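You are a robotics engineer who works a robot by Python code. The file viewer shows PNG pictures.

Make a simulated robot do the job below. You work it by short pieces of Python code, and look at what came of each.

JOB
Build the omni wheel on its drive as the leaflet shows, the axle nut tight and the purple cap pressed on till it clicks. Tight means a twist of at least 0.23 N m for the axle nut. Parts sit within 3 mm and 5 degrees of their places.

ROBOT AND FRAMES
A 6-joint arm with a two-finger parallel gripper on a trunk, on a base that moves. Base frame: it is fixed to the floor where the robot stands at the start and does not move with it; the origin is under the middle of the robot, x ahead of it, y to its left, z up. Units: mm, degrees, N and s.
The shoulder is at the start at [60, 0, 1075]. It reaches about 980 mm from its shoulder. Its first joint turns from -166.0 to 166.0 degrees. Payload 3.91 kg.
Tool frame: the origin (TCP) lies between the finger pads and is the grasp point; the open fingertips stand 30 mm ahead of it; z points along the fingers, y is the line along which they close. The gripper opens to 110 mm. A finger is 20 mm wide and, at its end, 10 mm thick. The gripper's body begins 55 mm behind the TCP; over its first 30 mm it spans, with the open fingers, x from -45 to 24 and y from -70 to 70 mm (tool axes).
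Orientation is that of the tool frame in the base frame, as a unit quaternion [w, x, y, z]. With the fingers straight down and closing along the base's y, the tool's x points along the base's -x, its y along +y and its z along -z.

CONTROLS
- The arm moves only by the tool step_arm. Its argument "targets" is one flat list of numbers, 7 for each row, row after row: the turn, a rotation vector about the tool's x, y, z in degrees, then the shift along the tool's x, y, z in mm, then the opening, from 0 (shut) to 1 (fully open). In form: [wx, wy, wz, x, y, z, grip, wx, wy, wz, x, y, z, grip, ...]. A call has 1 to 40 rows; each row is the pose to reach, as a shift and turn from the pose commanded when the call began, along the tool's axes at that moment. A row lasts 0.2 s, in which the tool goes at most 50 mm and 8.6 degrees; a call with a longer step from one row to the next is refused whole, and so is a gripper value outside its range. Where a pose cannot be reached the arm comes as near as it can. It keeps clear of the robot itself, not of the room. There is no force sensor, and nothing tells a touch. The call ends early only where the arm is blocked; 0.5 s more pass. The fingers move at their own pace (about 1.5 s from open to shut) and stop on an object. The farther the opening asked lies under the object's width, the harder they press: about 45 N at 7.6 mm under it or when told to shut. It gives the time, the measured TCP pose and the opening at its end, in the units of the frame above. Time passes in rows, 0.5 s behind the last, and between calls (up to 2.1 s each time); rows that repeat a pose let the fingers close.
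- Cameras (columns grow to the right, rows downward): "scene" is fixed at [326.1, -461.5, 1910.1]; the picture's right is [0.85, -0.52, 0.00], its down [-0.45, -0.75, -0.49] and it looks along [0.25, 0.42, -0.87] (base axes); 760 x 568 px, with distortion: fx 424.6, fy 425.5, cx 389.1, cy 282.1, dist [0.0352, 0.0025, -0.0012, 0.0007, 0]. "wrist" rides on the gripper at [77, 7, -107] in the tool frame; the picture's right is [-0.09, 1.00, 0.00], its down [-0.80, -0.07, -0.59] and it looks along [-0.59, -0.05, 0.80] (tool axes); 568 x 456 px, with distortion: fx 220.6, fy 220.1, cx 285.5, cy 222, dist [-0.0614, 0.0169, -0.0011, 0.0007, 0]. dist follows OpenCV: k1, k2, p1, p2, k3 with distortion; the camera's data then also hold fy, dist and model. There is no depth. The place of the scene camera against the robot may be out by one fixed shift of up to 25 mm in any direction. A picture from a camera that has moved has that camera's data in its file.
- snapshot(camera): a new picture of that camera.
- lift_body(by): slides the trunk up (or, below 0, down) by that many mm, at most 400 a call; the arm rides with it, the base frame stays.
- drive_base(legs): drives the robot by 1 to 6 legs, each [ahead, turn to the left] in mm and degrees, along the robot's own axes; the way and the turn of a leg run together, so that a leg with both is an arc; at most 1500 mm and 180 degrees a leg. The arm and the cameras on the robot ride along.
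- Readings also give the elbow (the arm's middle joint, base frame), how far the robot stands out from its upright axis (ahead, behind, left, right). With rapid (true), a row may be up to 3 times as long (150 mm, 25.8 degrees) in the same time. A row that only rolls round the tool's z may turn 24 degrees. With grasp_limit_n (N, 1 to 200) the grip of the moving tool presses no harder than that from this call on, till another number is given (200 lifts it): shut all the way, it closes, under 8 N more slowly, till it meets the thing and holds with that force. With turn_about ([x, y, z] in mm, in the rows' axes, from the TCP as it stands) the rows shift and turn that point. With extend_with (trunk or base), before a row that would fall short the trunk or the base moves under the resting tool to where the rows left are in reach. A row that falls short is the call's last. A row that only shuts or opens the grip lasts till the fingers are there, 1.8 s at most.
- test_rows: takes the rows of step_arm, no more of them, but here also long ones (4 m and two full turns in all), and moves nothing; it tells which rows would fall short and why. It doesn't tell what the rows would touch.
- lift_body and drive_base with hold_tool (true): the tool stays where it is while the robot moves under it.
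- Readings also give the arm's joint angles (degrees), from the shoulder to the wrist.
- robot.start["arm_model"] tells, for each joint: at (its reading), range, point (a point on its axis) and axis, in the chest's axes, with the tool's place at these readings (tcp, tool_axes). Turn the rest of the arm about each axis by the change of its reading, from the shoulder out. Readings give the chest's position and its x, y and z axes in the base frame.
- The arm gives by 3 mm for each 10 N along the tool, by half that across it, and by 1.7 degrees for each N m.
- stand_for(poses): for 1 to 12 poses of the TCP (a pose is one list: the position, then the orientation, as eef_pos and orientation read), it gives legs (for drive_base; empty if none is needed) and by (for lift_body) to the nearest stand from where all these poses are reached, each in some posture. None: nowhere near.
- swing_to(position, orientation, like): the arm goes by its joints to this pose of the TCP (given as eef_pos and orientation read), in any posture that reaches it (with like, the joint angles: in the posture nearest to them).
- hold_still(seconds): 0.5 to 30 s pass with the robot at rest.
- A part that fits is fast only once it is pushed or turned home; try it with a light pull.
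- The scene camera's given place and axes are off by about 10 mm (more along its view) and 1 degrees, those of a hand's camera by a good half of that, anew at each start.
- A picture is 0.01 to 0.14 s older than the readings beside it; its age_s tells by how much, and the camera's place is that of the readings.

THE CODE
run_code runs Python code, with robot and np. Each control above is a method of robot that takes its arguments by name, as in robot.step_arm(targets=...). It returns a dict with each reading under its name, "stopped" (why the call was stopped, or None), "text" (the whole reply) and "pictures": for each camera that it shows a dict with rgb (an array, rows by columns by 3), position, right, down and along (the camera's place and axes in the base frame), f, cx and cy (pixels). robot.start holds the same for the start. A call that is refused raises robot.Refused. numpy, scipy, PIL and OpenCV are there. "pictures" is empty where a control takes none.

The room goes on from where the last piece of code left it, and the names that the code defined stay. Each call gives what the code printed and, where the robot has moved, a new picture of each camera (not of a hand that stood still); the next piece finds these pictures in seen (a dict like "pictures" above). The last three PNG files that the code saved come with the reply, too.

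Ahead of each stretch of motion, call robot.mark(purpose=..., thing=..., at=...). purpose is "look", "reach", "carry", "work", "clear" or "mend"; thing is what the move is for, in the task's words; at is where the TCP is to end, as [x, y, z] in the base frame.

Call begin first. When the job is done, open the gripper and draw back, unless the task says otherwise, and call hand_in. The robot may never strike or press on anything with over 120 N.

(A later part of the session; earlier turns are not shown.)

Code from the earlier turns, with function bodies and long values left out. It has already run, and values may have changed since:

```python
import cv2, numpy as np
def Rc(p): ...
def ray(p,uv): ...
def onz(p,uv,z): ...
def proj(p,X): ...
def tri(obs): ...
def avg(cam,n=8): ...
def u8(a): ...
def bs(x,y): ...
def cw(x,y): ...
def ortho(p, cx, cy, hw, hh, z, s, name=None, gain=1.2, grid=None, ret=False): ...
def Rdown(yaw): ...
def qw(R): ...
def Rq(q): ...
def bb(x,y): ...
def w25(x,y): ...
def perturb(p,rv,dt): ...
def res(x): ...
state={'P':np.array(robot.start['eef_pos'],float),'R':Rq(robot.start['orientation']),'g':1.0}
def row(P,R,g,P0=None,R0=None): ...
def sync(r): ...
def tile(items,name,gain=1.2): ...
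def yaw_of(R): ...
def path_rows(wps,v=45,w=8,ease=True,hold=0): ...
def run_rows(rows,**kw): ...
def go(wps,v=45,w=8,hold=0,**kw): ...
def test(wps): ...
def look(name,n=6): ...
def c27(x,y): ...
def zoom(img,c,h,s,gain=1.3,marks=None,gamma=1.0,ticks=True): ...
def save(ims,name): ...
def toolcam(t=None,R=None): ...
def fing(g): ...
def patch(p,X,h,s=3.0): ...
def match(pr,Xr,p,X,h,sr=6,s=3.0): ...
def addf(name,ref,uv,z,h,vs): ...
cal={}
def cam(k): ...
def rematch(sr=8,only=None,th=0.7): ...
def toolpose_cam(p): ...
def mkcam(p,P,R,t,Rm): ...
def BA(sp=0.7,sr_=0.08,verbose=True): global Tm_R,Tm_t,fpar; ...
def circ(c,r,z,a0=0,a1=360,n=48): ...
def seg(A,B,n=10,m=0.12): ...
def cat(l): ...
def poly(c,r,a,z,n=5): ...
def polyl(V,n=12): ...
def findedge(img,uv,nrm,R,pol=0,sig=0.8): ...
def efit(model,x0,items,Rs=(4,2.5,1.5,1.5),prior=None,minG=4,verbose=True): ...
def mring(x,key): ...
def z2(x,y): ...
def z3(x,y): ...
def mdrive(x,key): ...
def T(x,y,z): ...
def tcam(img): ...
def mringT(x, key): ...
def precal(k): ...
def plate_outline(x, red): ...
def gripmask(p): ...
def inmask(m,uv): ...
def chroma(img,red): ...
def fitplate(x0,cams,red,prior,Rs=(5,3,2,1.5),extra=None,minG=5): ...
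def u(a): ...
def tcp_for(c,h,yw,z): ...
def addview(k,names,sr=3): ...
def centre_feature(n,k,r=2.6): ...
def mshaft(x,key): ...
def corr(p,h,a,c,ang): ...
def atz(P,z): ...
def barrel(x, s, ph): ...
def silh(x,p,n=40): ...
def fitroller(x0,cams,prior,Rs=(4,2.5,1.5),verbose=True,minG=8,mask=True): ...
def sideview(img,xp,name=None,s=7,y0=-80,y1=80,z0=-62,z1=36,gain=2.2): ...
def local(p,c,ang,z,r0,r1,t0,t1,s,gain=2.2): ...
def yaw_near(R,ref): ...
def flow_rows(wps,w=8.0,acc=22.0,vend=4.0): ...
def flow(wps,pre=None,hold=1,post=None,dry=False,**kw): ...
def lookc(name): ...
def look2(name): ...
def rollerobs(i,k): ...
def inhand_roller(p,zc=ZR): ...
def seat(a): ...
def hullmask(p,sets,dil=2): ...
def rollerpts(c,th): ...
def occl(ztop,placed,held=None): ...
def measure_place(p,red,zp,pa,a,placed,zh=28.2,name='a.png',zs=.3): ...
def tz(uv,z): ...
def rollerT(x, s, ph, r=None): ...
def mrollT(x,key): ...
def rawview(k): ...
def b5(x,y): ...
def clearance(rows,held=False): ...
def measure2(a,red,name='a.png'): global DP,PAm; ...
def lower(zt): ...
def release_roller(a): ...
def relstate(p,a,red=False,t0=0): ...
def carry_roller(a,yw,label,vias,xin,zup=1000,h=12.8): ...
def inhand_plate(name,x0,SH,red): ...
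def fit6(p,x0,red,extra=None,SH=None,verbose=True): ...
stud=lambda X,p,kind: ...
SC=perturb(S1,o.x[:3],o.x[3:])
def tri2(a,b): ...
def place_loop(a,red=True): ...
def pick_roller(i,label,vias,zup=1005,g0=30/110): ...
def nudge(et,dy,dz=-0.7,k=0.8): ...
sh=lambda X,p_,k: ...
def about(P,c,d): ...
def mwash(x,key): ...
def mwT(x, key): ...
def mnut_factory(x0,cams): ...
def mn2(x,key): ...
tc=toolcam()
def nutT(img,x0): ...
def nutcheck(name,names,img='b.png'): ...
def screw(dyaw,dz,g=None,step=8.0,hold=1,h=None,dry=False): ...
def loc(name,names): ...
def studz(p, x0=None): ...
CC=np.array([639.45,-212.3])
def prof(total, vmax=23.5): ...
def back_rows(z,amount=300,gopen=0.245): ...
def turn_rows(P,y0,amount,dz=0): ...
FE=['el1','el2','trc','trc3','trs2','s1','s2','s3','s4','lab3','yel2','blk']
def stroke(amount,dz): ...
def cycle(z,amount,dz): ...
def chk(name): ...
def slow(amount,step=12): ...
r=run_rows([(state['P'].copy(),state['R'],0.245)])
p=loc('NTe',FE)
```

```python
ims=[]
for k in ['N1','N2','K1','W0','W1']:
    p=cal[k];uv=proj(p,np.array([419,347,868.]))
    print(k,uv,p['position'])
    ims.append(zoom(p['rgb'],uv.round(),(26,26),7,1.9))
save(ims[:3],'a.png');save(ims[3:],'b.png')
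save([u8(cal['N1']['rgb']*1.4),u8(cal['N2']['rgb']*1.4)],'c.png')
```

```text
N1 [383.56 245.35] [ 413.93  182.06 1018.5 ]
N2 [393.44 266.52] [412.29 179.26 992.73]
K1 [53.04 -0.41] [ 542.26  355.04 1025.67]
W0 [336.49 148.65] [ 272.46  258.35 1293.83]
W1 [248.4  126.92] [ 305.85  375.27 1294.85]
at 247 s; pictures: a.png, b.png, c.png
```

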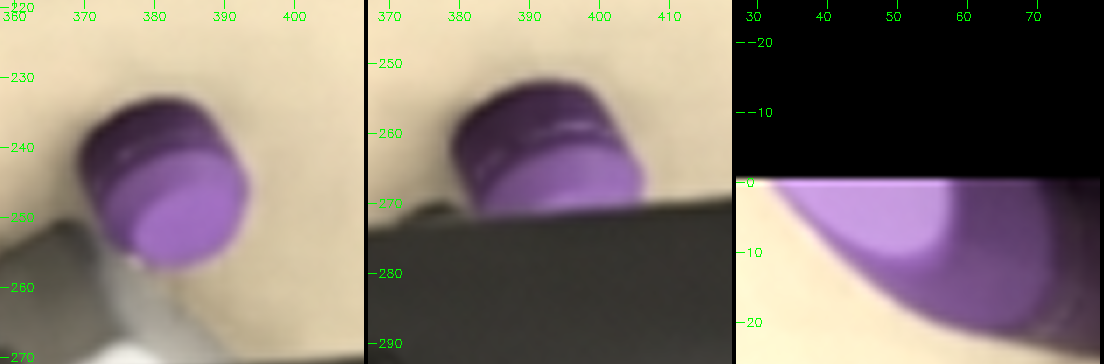

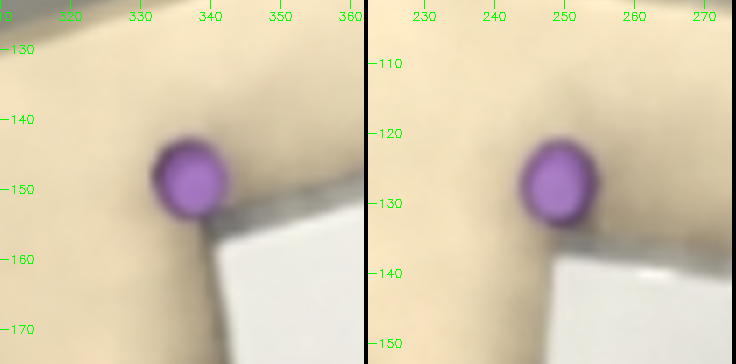

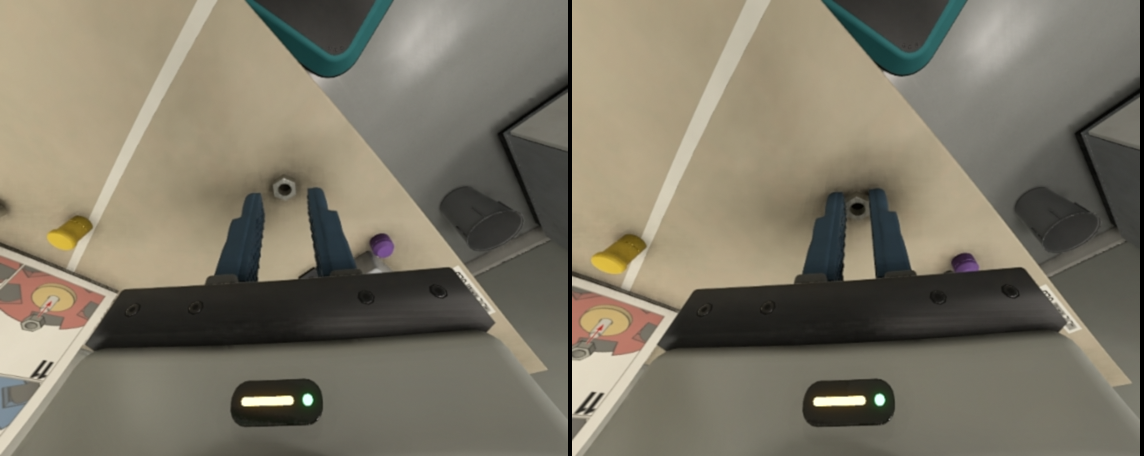

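```python
save([zoom(cal['W0']['rgb'],(360,175),(70,60),5,1.4),zoom(cal['W1']['rgb'],(285,160),(70,60),5,1.4)],'a.png')
save([u8(cal['K1']['rgb']*1.3),zoom(cal['K1']['rgb'],(70,50),(70,50),5,1.4)],'b.png')
s=avg('scene',6)
print(proj(SC,np.array([419,347,868.])))
save([zoom(cal['N1']['rgb'],(365,255),(40,30),8,1.7)],'c.png')
```

```text
[268.22 231.25]
at 247 s; pictures: a.png, b.png, c.png
```

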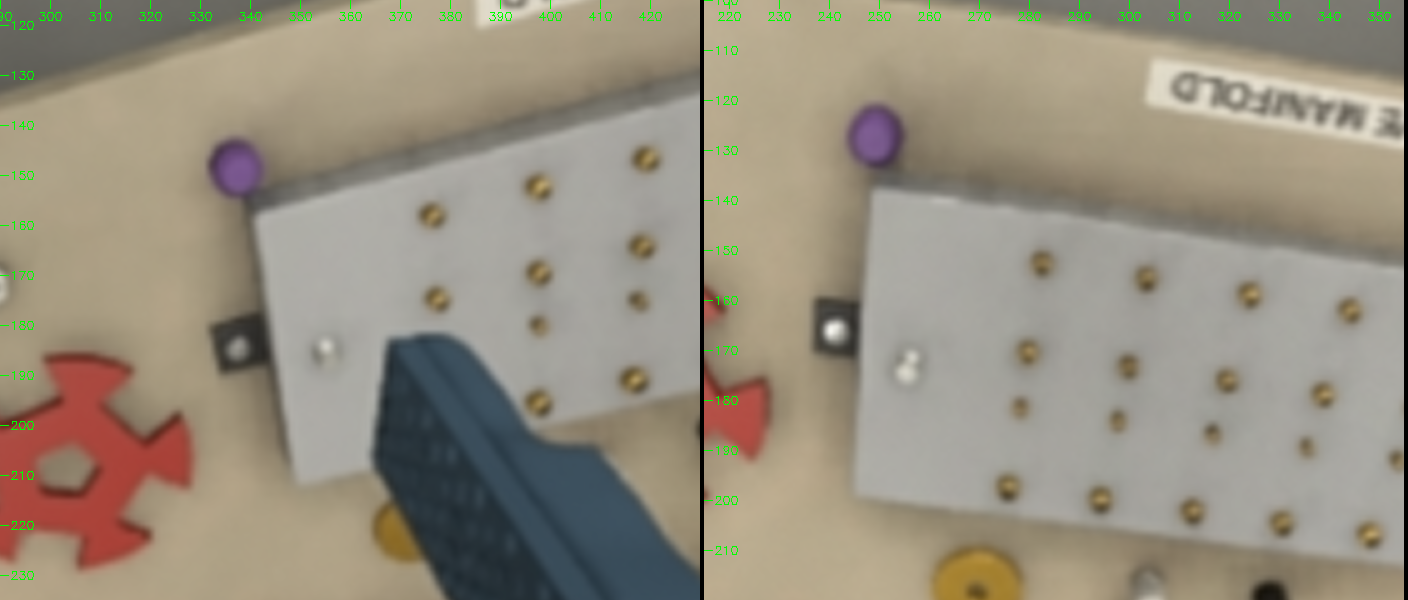

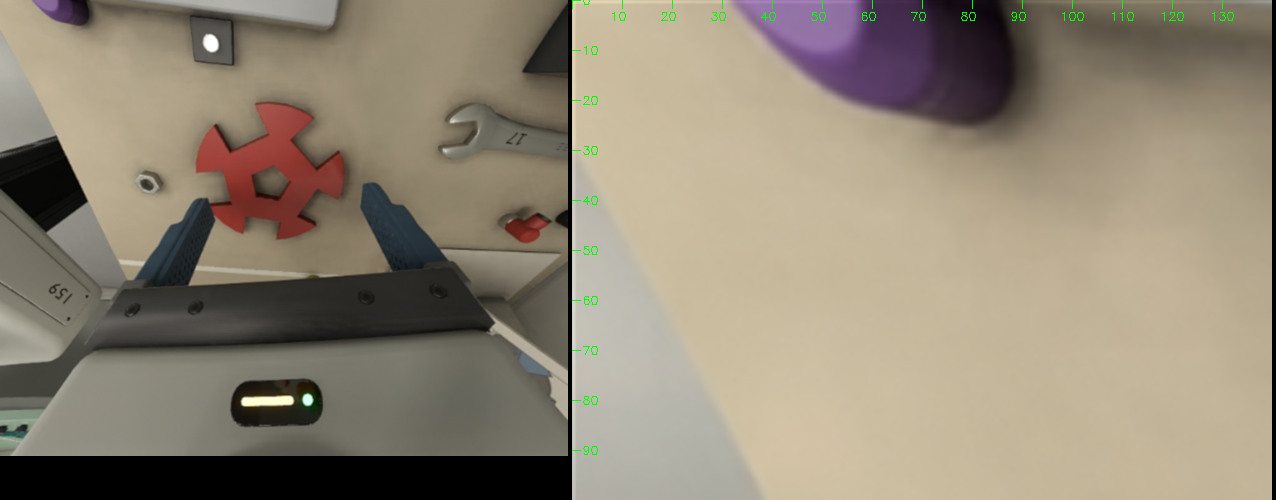

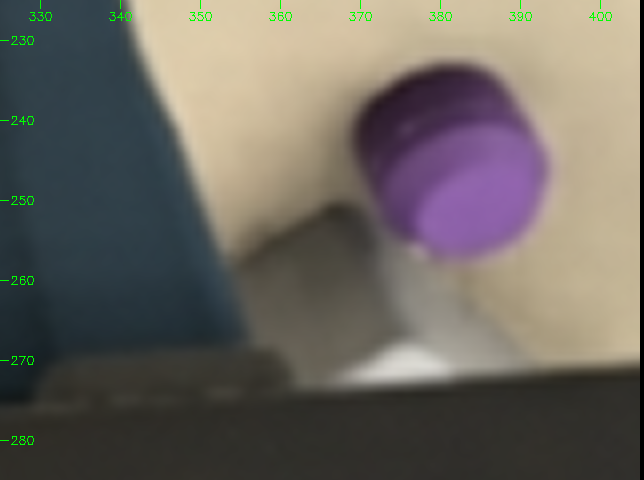

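```python
from scipy.spatial import ConvexHull
def purple(img):
    im=img.astype(np.float32)
    return ((im[...,2]-im[...,1])/(im.sum(2)+30))
def capsil(x,p,z0=858.9,n=64):
    # x: cx,cy,R,h1,r2,H
    pts=np.vstack([circ(x,x[2],z0,n=n)[0],circ(x,x[2],z0+x[3],n=n)[0],circ(x,x[4],z0+x[5],n=n)[0]])
    return pts
def capmodel_factory(x0,cams,z0=858.9):
    sel={}
    for k,p in cams.items():
        pts=capsil(x0,p,z0);uv=proj(p,pts);sel[k]=np.sort(ConvexHull(uv).vertices)
    def m(x,key):
        n=64
        L=[circ(x,x[2],z0,n=n),circ(x,x[2],z0+x[3],n=n),circ(x,x[4],z0+x[5],n=n)]
        X,Tn=cat(L);i=sel[key]
        out=[(X[i],Tn[i])]
        # side generators
        c=np.asarray(cams[key]['position']);a=np.degrees(np.arctan2(c[1]-x[1],c[0]-x[0]));d=np.hypot(c[0]-x[0],c[1]-x[1]);b=np.degrees(np.arccos(x[2]/d))
        for s in (-1,1):
            q=np.array(x[:2])+x[2]*u(a+s*b)[:2]
            out.append(seg([q[0],q[1],z0],[q[0],q[1],z0+x[3]],6,.15))
        return cat(out)
    return m
cams={k:cal[k] for k in ['N1','W0','W1','K1','N2']}
x=np.array([418,346,10,15,7,20.])
for it in range(3):
    m=capmodel_factory(x,cams)
    x=efit(m,x,[(k,p,purple(p['rgb'])*600) for k,p in cams.items() if k in('N1','W0','W1','K1')],prior=[5,5,2,4,2,4],Rs=(3,2,1.5),minG=8)
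capx=x
def capmarks(x,p,z0=858.9): return [(proj(p,circ(x,x[2],z0,n=32)[0]),(255,0,0)),(proj(p,circ(x,x[2],z0+x[3],n=32)[0]),(0,255,0)),(proj(p,circ(x,x[4],z0+x[5],n=32)[0]),(0,255,255))]
ims=[]
for k in ['N1','N2','W0','W1']:
    p=cal[k];uv=proj(p,np.array([x[0],x[1],868.]))
    ims.append(zoom(p['rgb'],uv.round(),(18,18),10,1.7,capmarks(x,p)))
save(ims,'a.png')
save(zoom(cal['K1']['rgb'],(60,10),(40,25),10,1.6,capmarks(x,cal['K1'])),'b.png')
print('top corner',tri([(cal['W0'],(341,157.5)),(cal['W1'],(248.8,137.2))]))
for z in (885,890,895):
    print(z,onz(cal['W0'],(341,157.5),z),onz(cal['W1'],(248.8,137.2),z),onz(cal['W1'],(350,152.5),z),onz(cal['W1'],(245.5,199),z))
print('foot N1',onz(cal['N1'],(369,250.5),858.9),onz(cal['N1'],(354,258),858.9),onz(cal['N1'],(392,270.5),858.9))
```

```text
fit [420.47 348.81   8.91  12.     6.4   15.38] n [80, 78, 78, 33] mad [0.2, 0.25, 0.13, 1.16]
fit [420.27 348.63   8.82  13.33   6.53  15.4 ] n [80, 78, 78, 35] mad [0.31, 0.25, 0.16, 0.47]
fit [420.26 348.62   8.83  13.29   6.64  15.32] n [80, 78, 78, 35] mad [0.3, 0.25, 0.15, 0.45]
top corner (array([432.23, 353.19, 882.53]), [array([-0. ,  0.1]), array([ 0. , -0.1])])
885 [431.15 352.65 885.  ] [431.6  353.29 885.  ] [394.54 540.25 885.  ] [559.98 378.9  885.  ]
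890 [429.21 351.49 890.  ] [430.07 353.56 890.  ] [393.46 538.24 890.  ] [556.88 378.86 890.  ]
895 [427.26 350.34 895.  ] [428.53 353.83 895.  ] [392.38 536.22 895.  ] [553.78 378.81 895.  ]
foot N1 [433.88 354.88 858.9 ] [450.72 355.63 858.9 ] [425.07 398.63 858.9 ]
at 247 s; pictures: a.png, b.png
```

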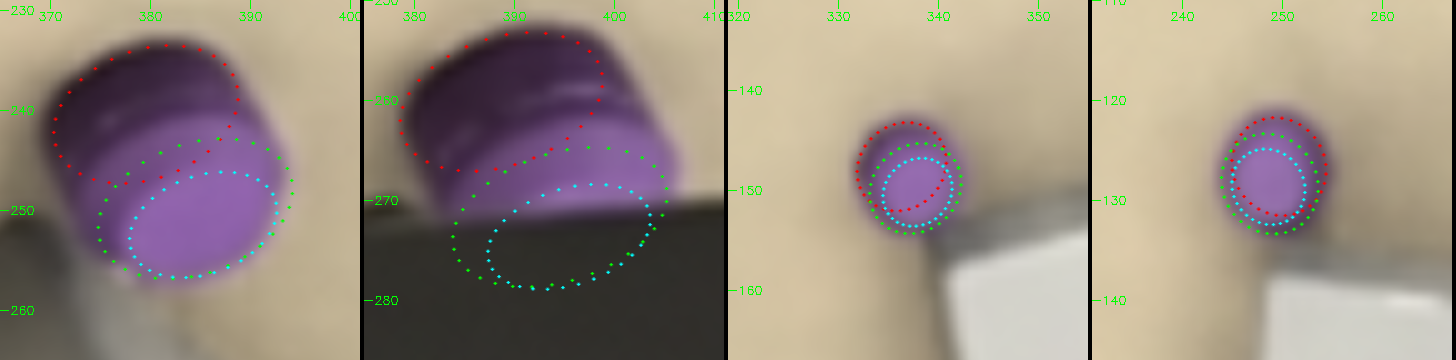

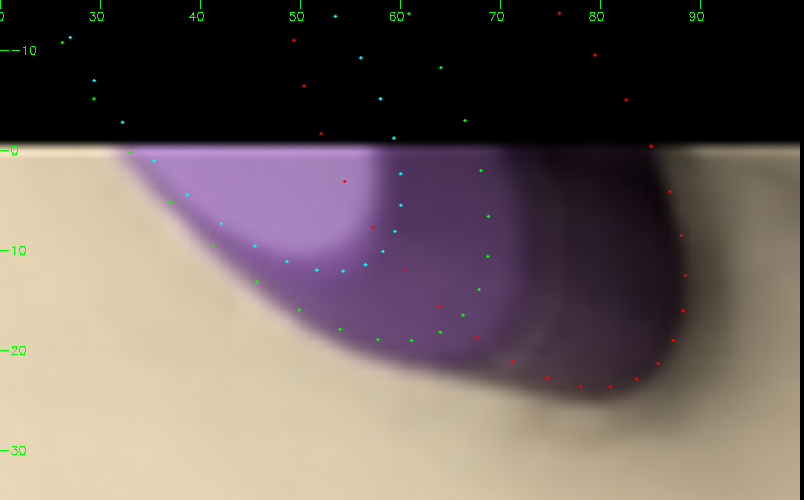

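```python
OFF=np.array([0.9,0.4,0.2])
Pc=T(420.3,348.5,922)-OFF
wps=[(atz(state['P'],1022),-196,None,15,8),(T(630,-185,1035),-178,None,25,20),(atz(Pc,1010)+np.array([15,-40,0]),22,0.28,30,40),(atz(Pc,965),38.7,None,25,15),(Pc,None,None,18,0)]
rows=flow(wps,dry=True,hold=0)
print(len(rows))
for P,R,g in rows: print(P.round(0),round(yaw_of(R)),round(g,2), round((np.degrees(np.arctan2(P[1]-51,P[0]-226))-yaw_of(R)+180)%360-180))
print(clearance(rows))
```

```text
34
[ 639. -212. 1005.] 161 0.24 167
[ 639. -211. 1021.] 165 0.24 163
[ 635. -199. 1028.] 173 0.24 156
[ 630. -186. 1033.] -179 0.25 149
[ 623. -168. 1034.] -171 0.25 142
[ 616. -149. 1033.] -163 0.25 136
[ 608. -129. 1032.] -155 0.25 130
[ 600. -110. 1031.] -147 0.25 124
[ 592.  -90. 1030.] -139 0.25 118
[ 584.  -70. 1029.] -131 0.25 113
[ 577.  -51. 1028.] -123 0.25 107
[ 569.  -31. 1027.] -115 0.26 102
[ 561.  -11. 1026.] -108 0.26 97
[ 553.    8. 1025.] -100 0.26 92
[ 545.   28. 1024.] -92 0.26 87
[ 538.   48. 1023.] -84 0.26 83
[ 530.   67. 1022.] -76 0.26 79
[ 522.   87. 1021.] -68 0.26 75
[ 514.  107. 1020.] -60 0.27 71
[ 506.  126. 1019.] -52 0.27 67
[ 499.  146. 1018.] -44 0.27 63
[ 491.  166. 1017.] -36 0.27 59
[ 483.  185. 1016.] -28 0.27 55
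[ 475.  205. 1015.] -20 0.27 52
[ 468.  225. 1014.] -12 0.27 48
[ 460.  244. 1013.] -4 0.28 43
[ 452.  264. 1012.] 4 0.28 39
[ 444.  284. 1011.] 12 0.28 35
[ 436.  303. 1005.] 20 0.28 30
[429. 322. 993.] 28 0.28 25
[423. 339. 975.] 35 0.28 21
[419. 348. 953.] 39 0.28 18
[419. 348. 934.] 39 0.28 18
[419. 348. 922.] 39 0.28 18
8.383169735870304
at 247 s; pictures: none, as the robot has not moved
```

```python
robot.mark(purpose='reach',thing='purple cap',at=[420.3,348.5,893.0])
r=flow(wps,hold=1)
p=look2('P1')
print(p['tool'][0],yaw_of(p['tool'][1]))
uv=proj(p,np.array([capx[0],capx[1],868.]))
save([zoom(p['rgb'],uv.round(),(50,42),6,1.6),zoom(p['rgb'],uv.round(),(25,21),12,1.6,capmarks(capx,p))],'a.png')
```

```text
35 rows
cmd [419.4 348.1 921.8] yaw 38.70 meas-cmd [ 0.7 -0.4 -0.6] rot [ 0.18  0.18 -0.06] open 30.8 j [-31.3, 18.0, 0.0, 136.2, 0.4, 25.9, 17.8] stop None
[420.84 347.49 920.69] 38.65199028184039
at 254 s; pictures: scene, wrist, a.png
```

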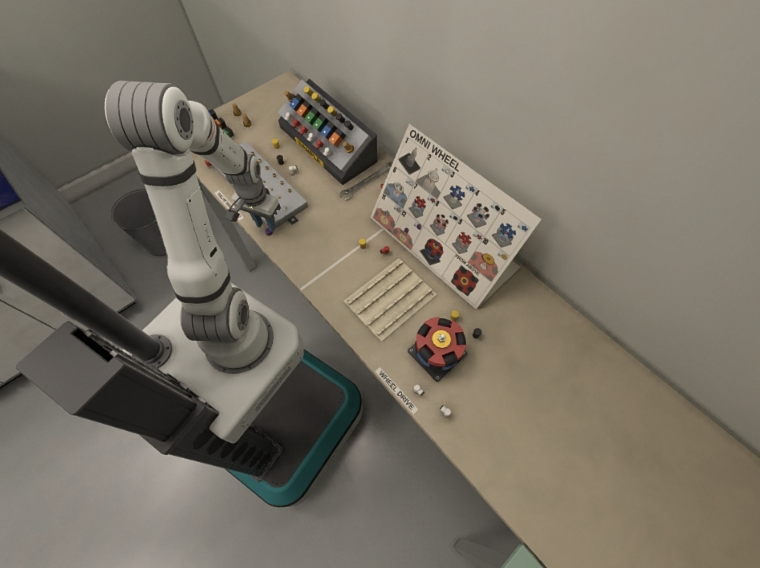

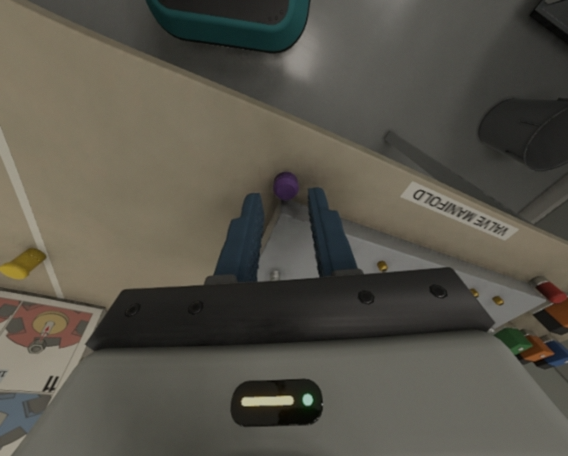

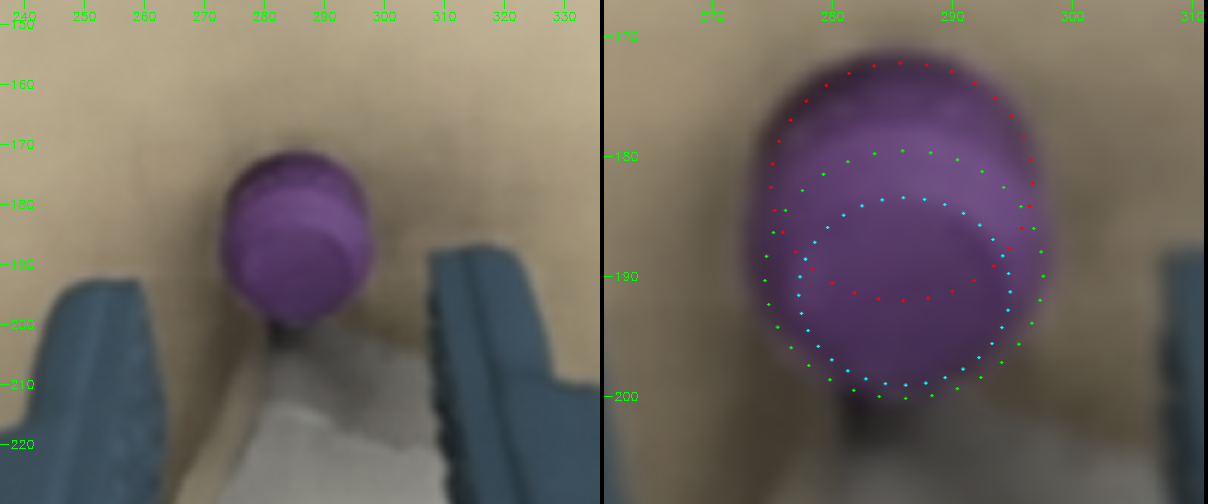

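```python
p=cal['P1'];P,R=p['tool']
cams={'P1':p,'N1':cal['N1']}
x=np.array([420.3,348.3,9.6,11.5,6.7,15.8,0,0])
def full(x0,cams,z0=858.9):
    ms={k:capmodel_factory(x0[:6],{k:c},z0) for k,c in cams.items()}
    def m(x,key):
        xx=np.array(x[:6],float)
        if key=='N1': xx[:2]+=x[6:8]
        X,Tn=ms[key](xx,key)
        c=np.asarray(cams[key]['position']);a=np.degrees(np.arctan2(c[1]-xx[1],c[0]-xx[0]))
        return cat([(X,Tn),circ(xx,xx[2],z0+xx[3],a-60,a+60,14),circ(xx,xx[4],z0+xx[5],a-80,a+80,14)])
    return m
for it in range(3):
    x=efit(full(x,cams),x,[(k,c,np.sqrt(c['rgb'])*16) for k,c in cams.items()],prior=[5,5,2,4,2,4,1.5,1.5],Rs=(2,1.5,1.2),minG=1.2)
capx=x
print('cap in tool',R.inv().apply(np.r_[x[:2],858.9]-P))
mc=onz(p,(282,214),882.7);print('corner',mc,R.inv().apply(mc-P))
e1=onz(p,(309,221.5),882.7);e2=onz(p,(267,245),882.7);print(R.inv().apply(e1-P),R.inv().apply(e2-P))
uv=proj(p,np.array([capx[0],capx[1],868.]))
def fingerfoot(P,R,op,z):
    out=[]
    for s in (-1,1):
        c=[np.array([a,s*(op/2+b),0]) for a,b in ((-10,0),(10,0),(10,10),(-10,10))]
        for i in range(4):
            X=P+R.apply(seg(c[i],c[(i+1)%4],8,0)[0]);X[:,2]=z;out.append(X)
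    return np.vstack(out)
save([zoom(p['rgb'],(285,205),(50,42),6,1.6,[(proj(p,fingerfoot(T(x[0],x[1],0),R,30.8,882.7)),(255,255,0))]),zoom(p['rgb'],uv.round(),(25,21),12,1.6,capmarks(capx,p))],'a.png')
```

```text
fit [420.6  348.33   9.67  10.79   6.93  15.16   0.17   0.36] n [106, 107] mad [0.15, 0.1]
fit [420.6  348.33   9.67  10.79   6.93  15.16   0.17   0.36] n [106, 107] mad [0.15, 0.1]
fit [420.6  348.33   9.67  10.79   6.93  15.16   0.17   0.36] n [106, 107] mad [0.15, 0.1]
cap in tool [-0.43  0.73 61.79]
corner [434.36 354.03 882.7 ] [-14.7   -3.38  37.96]
[-23.95  16.83  37.97] [-44.95 -19.42  37.89]
at 254 s; pictures: a.png
```

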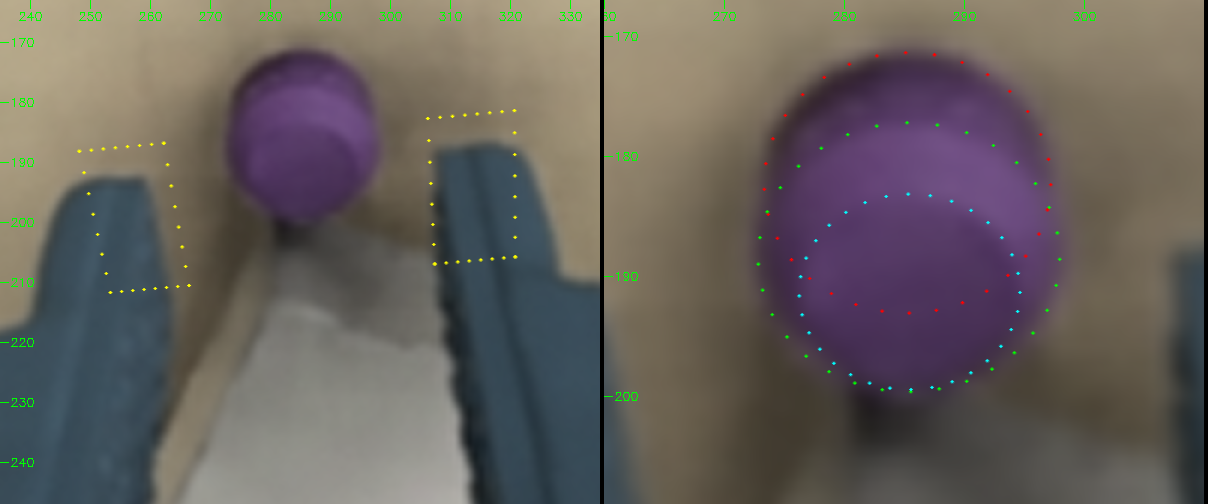

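```python
Pg=state['P']+state['R'].apply([-0.43,0.7,0]);Pg[2]=893.7
r=flow([(Pg,None,None,14,0)],hold=1,post=[0.0])
p=look2('P2')
print(p['tool'][0])
def capT(img,x0,prior=[3,2,.3,.4,.4,.4,2]):
    # in tool frame: x,y,R,h1,r2,H,zb (bottom, tool z)
    def m(x,key):
        zb=x[6]
        return cat([circ(x,x[2],zb,-50,50,14),circ(x,x[2],zb-x[3],-55,55,14),circ(x,x[4],zb-x[5],-80,80,14),circ(x,x[4],zb-x[5],130,230,14)])
    x=efit(m,x0,[(0,tc,np.sqrt(img)*16)],prior=prior,Rs=(2,1.5,1.2),minG=1.0)
    return x,proj(tc,m(x,0)[0])
xt,mk=capT(p['rgb'],np.r_[0,0,9.6,10.8,6.9,15.2,p['tool'][0][2]-858.9],prior=[3,2,.1,.3,.3,.3,.7])
save([zoom(p['rgb'],(285,200),(30,30),9,2.2),zoom(p['rgb'],(285,200),(30,30),9,2.2,[(mk,(255,0,0))])],'a.png')
```

```text
5 rows
cmd [419.3  348.92 893.7 ] yaw 38.70 meas-cmd [ 0.2   1.08 -0.2 ] rot [ 0.18  0.18 -0.06] open 18.8 j [-31.5, 22.3, 0.0, 136.6, 0.4, 21.1, 17.9] stop None
[419.74 349.28 893.57]
fit [-0.12 -0.07  9.64 11.    6.77 15.62 34.32] n [54] mad [0.15]
at 256 s; pictures: scene, wrist, a.png
```

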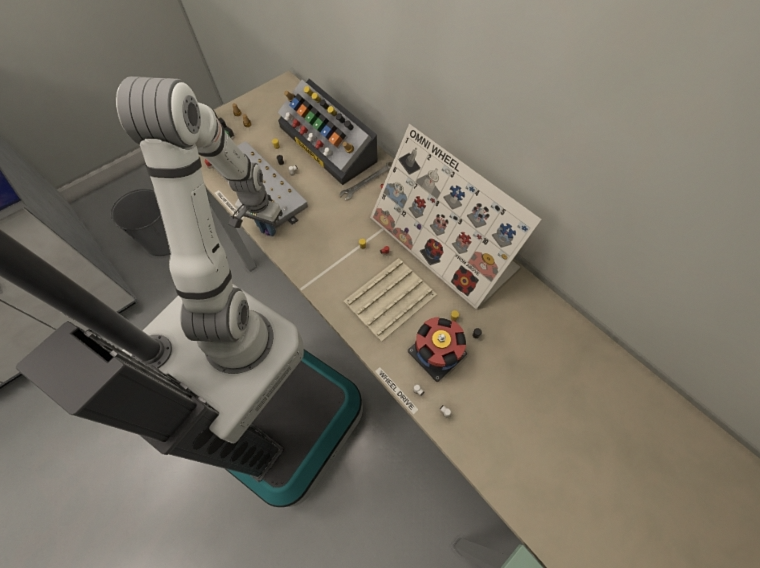

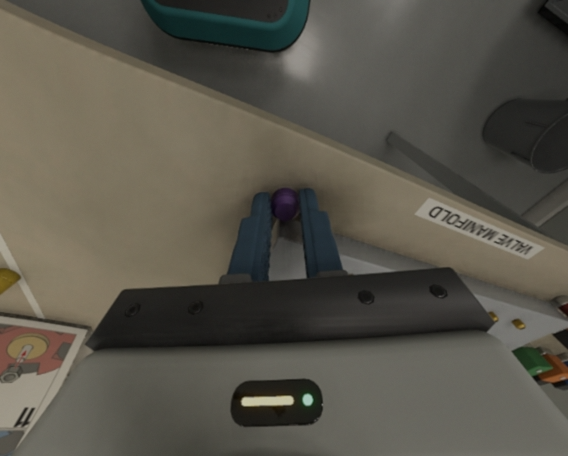

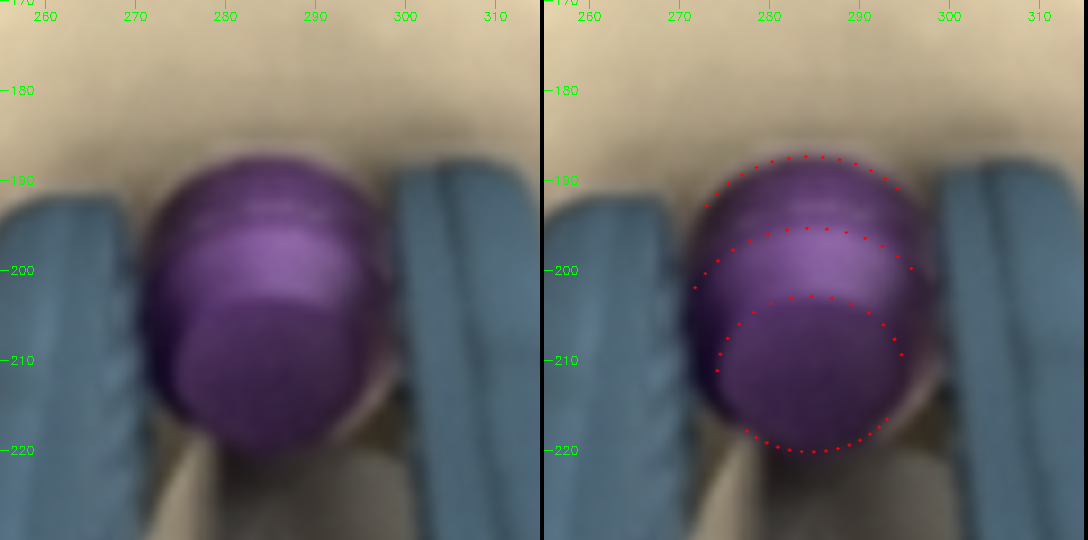

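```python
hc=np.array([xt[0],xt[1],34.4])
Ph=tcp_for(CC,[hc[0],hc[1],0],38.7,1019.5)
robot.mark(purpose='carry',thing='purple cap',at=[640.4,-211.9,1019.7])
wps=[(atz(state['P'],975),None,None,25,40),(T(500,160,1030),None,None,45,80),(atz(Ph,1048),None,None,45,22),(Ph,None,None,14,0)]
rows=flow(wps,dry=True)
for P_,R_,g_ in rows: print(P_.round(0),end=' ')
r=flow(wps,hold=1)
p=loc('P3',FE)
xt,mk=capT(p['rgb'],np.r_[0,0,9.6,11,6.8,15.6,34.4],prior=[3,2,.05,.1,.1,.1,.1])
P,R=p['tool'];print('cap',P+R.apply([xt[0],xt[1],xt[6]]))
save([zoom(p['rgb'],(285,190),(40,40),7,1.9),zoom(p['rgb'],(285,190),(40,40),7,1.9,[(mk,(255,0,0)),(proj(p,circ((640.45,-211.9),5,980.3,n=24)[0]),(0,255,255))])],'a.png')
```

```text
[419. 349. 908.] [419. 349. 932.] [422. 342. 964.] [436. 310. 986.] [452. 271. 998.] [ 469.  233. 1009.] [ 485.  194. 1019.] [ 501.  155. 1026.] [ 517.  115. 1031.] [ 532.   75. 1034.] [ 547.   34. 1036.] [ 562.   -6. 1038.] [ 577.  -47. 1040.] [ 592.  -87. 1042.] [ 608. -127. 1044.] [ 623. -168. 1046.] [ 636. -204. 1046.] [ 639. -212. 1030.] [ 639. -212. 1020.] [ 639. -212. 1020.] 20 rows
cmd [ 639.31 -212.32 1019.5 ] yaw 38.70 meas-cmd [0.29 0.12 0.6 ] rot [ 0.18  0.18 -0.06] open 18.8 j [57.9, 21.7, 0.0, 108.1, 0.1, 50.4, -71.1] stop None
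no match s3 P3 0.0
no match s4 P3 0.0
no match el1 P3 0.0
no match trs2 P3 0.0
no match yel2 P3 0.0
no match blk P3 0.53
P3 tool [ 640.19 -212.72 1019.31] yaw 38.55 off [ 0.88 -0.4  -0.19] n ['s1', 's2', 'trc', 'el2', 'lab3', 'trc3']
fit [-0.31  0.01  9.61 11.09  6.85 15.62 34.39] n [53] mad [0.25]
cap [ 640.39 -212.44  984.92]
at 260 s; pictures: scene, wrist, a.png
```

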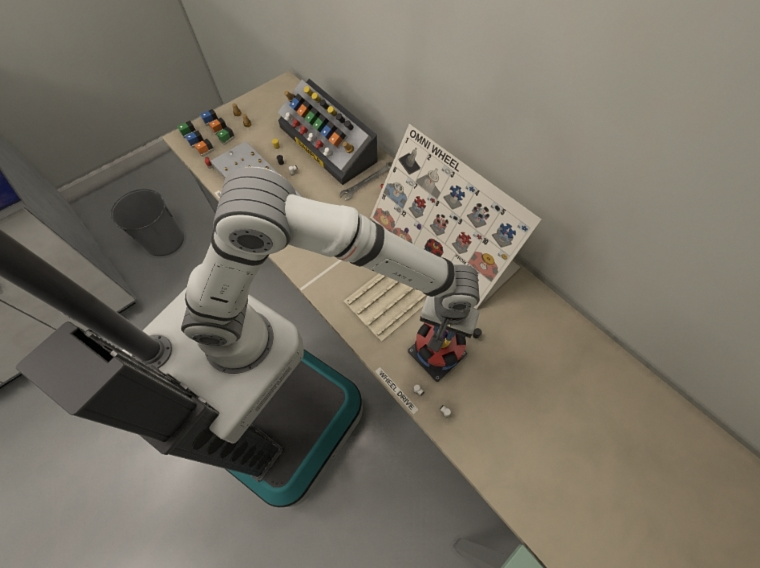

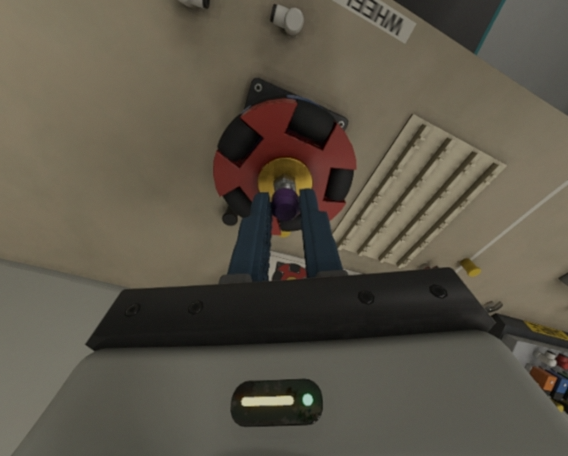

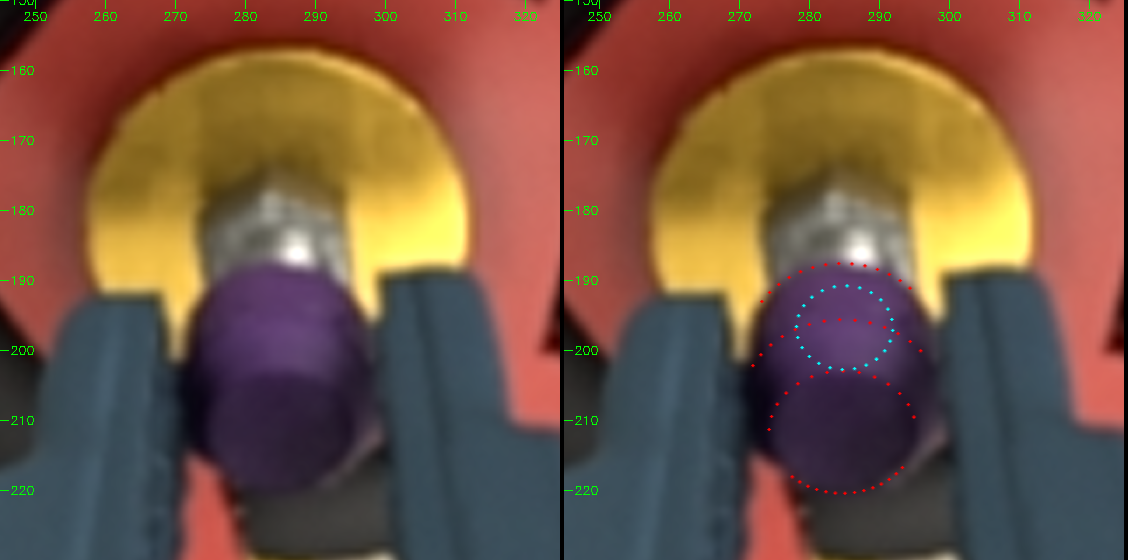

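```python
def washfit(p,zt=959.2):
    P,R=p['tool'];a=yaw_of(R)+180
    def m(x,key): return circ(x,x[2],zt,a-100,a+100,40)
    return efit(m,np.array([640.45,-211.9,21.5]),[(0,p,np.sqrt(p['rgb'])*16)],prior=[2,2,2],Rs=(2.5,1.5,1.2),minG=2)
for k in ['P3']: xw=washfit(cal[k])
def washfit2(p,zt=959.2):
    P,R=p['tool'];a=yaw_of(R)+180
    def m(x,key): return cat([circ(x,x[2],zt,a-75,a+75,30),circ(x,x[2],zt,a+160,a+200,10)])
    return efit(m,np.array([640.45,-211.9,21.5]),[(0,p,np.sqrt(p['rgb'])*16)],prior=[2,2,2],Rs=(2.5,1.5,1.2),minG=2)
for k in ['NT6','NT7','NT8','NT9','NTa','NTb','NTc']:
    x_=washfit2(cal[k])
p=cal['P3']
Tp=poly(np.array([640.45,-211.9]),9.8,38.7,967,6);B=poly(np.array([640.45,-211.9]),9.8,38.7,959,6)
mk2=proj(p,cat([seg(Tp[i],Tp[(i+1)%6],6,0) for i in range(6)]+[seg(B[i],B[(i+1)%6],6,0) for i in range(6)])[0])
save([zoom(p['rgb'],(285,182),(20,18),14,1.9),zoom(p['rgb'],(285,182),(20,18),14,1.9,[(mk2,(255,0,0))])],'a.png')
```

```text
fit [ 640.1  -212.39   21.74] n [40] mad [0.13]
fit [ 640.16 -212.35   22.37] n [40] mad [0.07]
fit [ 640.3  -212.66   22.29] n [40] mad [0.2]
fit [ 640.04 -211.76   22.1 ] n [40] mad [0.18]
fit [ 640.46 -212.3    22.28] n [40] mad [0.13]
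fit [ 640.08 -212.28   22.3 ] n [40] mad [0.1]
fit [ 640.24 -212.04   22.33] n [40] mad [0.1]
fit [ 640.62 -211.81   22.01] n [40] mad [0.15]
at 260 s; pictures: a.png
```

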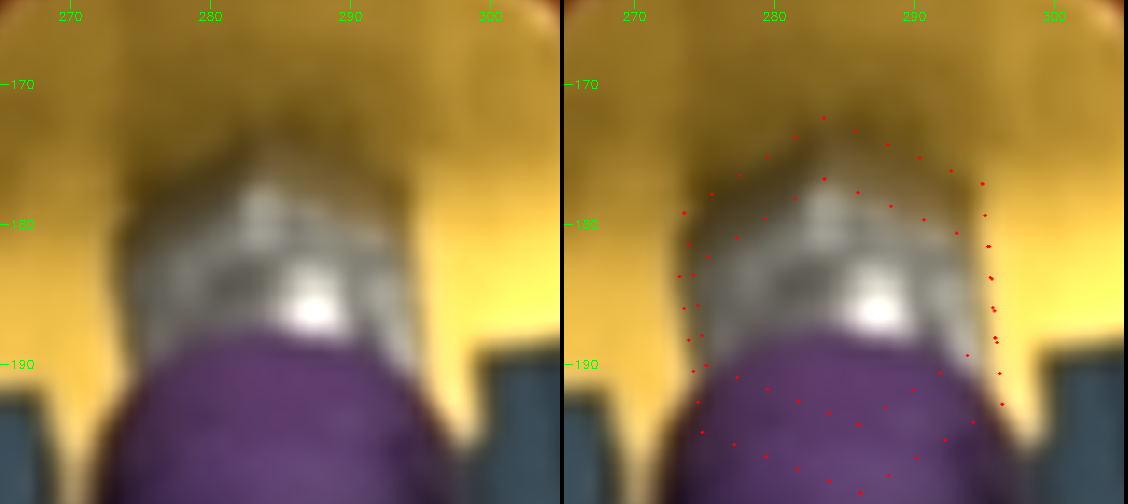

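```python
Pp=state['P']+np.array([0.1,0.3,0])
r=flow([(atz(Pp,1016.5),None,None,5,0),(atz(Pp,1009),None,None,4,0)],hold=0)
def capchk(name,img='a.png'):
    p=loc(name,FE)
    xt,mk=capT(p['rgb'],np.r_[0,0,9.6,11,6.8,15.6,34.4],prior=[.5,2,.05,.1,.1,.1,2])
    P,R=p['tool'];print('cap',P+R.apply([xt[0],xt[1],xt[6]]))
    save([zoom(p['rgb'],(285,195),(35,35),8,1.9),zoom(p['rgb'],(285,195),(35,35),8,1.9,[(mk,(255,0,0))])],img)
    return p
p=capchk('P4')
```

```text
3 rows
cmd [ 639.41 -212.02 1009.  ] yaw 38.70 meas-cmd [ 0.69 -0.38  0.7 ] rot [ 0.18  0.18 -0.06] open 18.8 j [57.8, 22.5, 0.0, 108.7, 0.0, 49.0, -71.0] stop None
no match s3 P4 0.0
no match s4 P4 0.46
no match el1 P4 0.0
no match trs2 P4 0.0
no match yel2 P4 0.0
no match blk P4 0.51
P4 tool [ 640.37 -212.26 1009.09] yaw 38.57 off [ 0.96 -0.24  0.09] n ['s1', 's2', 'trc', 'el2', 'lab3', 'trc3']
fit [-0.28  0.08  9.58 11.37  6.8  15.54 34.55] n [55] mad [0.14]
cap [ 640.48 -211.93  974.54]
at 261 s; pictures: scene, wrist, a.png
```

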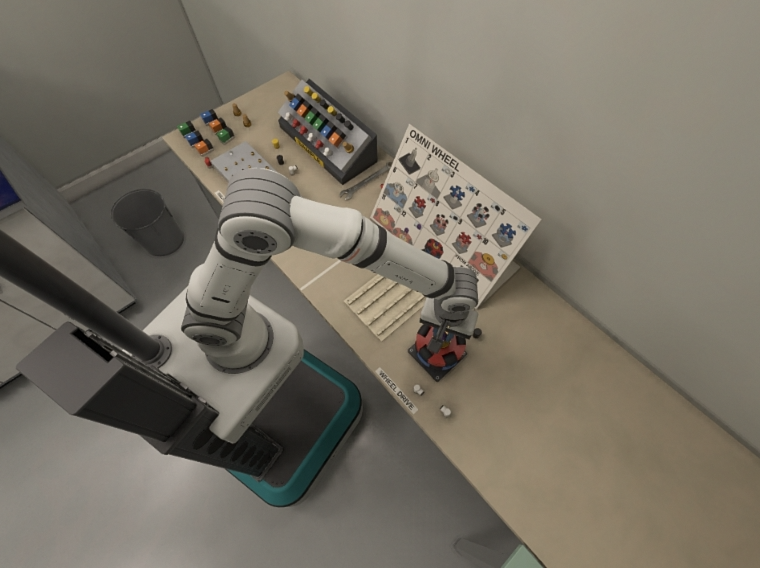

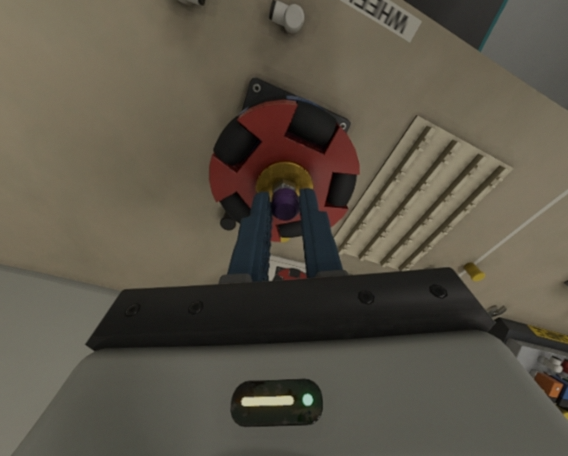

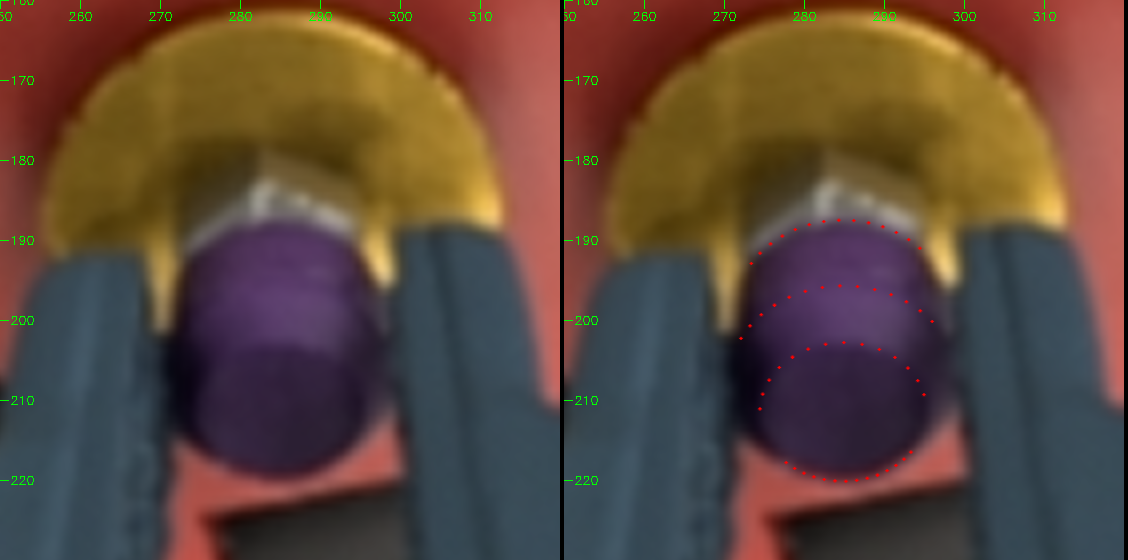

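```python
robot.mark(purpose='work',thing='press the purple cap on till it clicks',at=[640.4,-212.1,1002.0])
r=flow([(atz(Pp,996),None,None,3,0)],hold=1)
p=capchk('P5')
```

```text
6 rows
cmd [ 639.41 -212.02  996.  ] yaw 38.70 meas-cmd [ 1.59 -0.28 10.8 ] rot [-0.25 -0.33 -0.16] open 18.8 j [57.8, 22.8, 0.0, 108.9, 0.0, 48.1, -70.9] stop None
no match s3 P5 0.0
no match s4 P5 0.0
no match el1 P5 0.0
no match trs2 P5 0.0
no match yel2 P5 0.0
no match blk P5 0.54
P5 tool [ 640.21 -212.51 1006.68] yaw 38.48 off [ 0.8  -0.48 10.68] n ['s1', 's2', 'trc', 'el2', 'lab3', 'trc3']
fit [-0.47 -0.07  9.58 11.12  6.78 15.5  34.67] n [54] mad [0.22]
cap [ 640.79 -212.38  972.01]
at 262 s; pictures: scene, wrist, a.png
```

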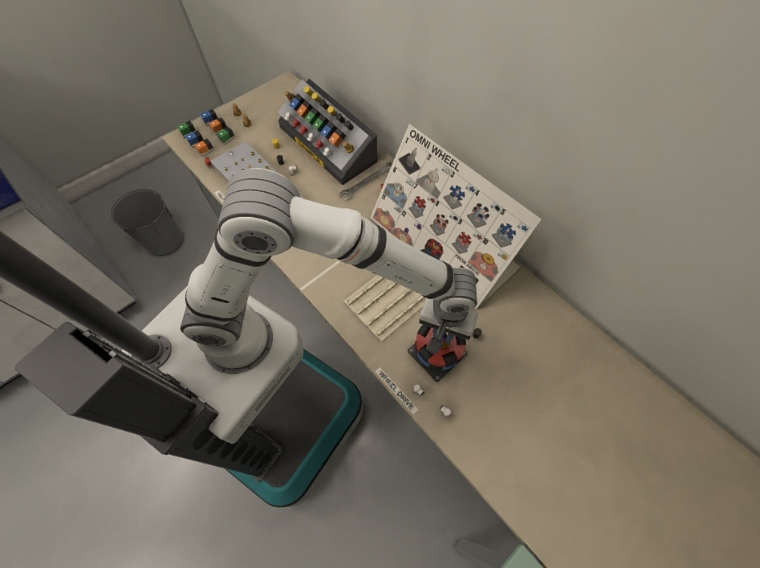

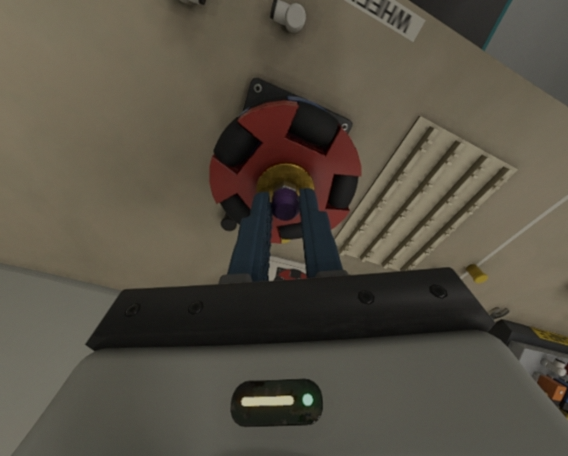

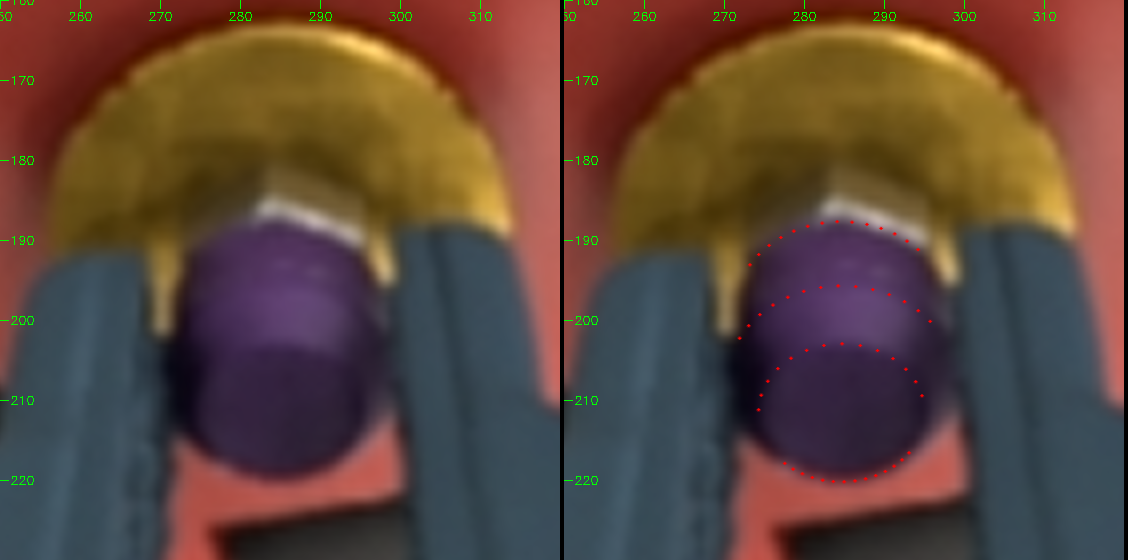

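```python
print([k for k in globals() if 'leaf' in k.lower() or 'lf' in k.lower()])
save([zoom(cal['NT9']['rgb'],(512,245),(45,35),8,1.9),zoom(cal['NT1']['rgb'],(520,265),(45,40),7,1.9)],'a.png')
s=avg('scene',10)
save([zoom(s['rgb'],(418,243),(40,28),10,1.3),zoom(s['rgb'],(441,340),(28,28),10,1.3)],'b.png')
# which wrist views see the leaflet's last panels closest
Lp=onz(SC,(433,250),905.)
print(Lp)
for k,p_ in cal.items():
    try:
        uv=proj(p_,Lp);d=np.linalg.norm(Lp-np.asarray(p_['position']));f=(Lp-np.asarray(p_['position']))@np.asarray(Rc(p_))[:,2]
        if f>0 and 10<uv[0]<560 and 10<uv[1]<330: print(k,uv.round(),round(d),round(f))
    except Exception as e: pass
```

```text
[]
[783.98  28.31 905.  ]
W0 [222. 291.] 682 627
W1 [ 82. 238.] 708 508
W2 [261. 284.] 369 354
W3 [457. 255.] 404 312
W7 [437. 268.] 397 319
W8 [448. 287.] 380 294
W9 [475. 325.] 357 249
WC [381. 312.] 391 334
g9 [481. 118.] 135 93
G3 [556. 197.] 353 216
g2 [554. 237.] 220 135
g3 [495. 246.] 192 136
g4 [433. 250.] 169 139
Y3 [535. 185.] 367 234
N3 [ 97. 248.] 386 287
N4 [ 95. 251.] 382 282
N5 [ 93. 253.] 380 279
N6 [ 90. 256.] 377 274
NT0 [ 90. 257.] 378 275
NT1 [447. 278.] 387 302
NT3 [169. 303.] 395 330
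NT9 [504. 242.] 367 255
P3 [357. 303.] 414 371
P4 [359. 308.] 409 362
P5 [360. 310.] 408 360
at 262 s; pictures: a.png, b.png
```

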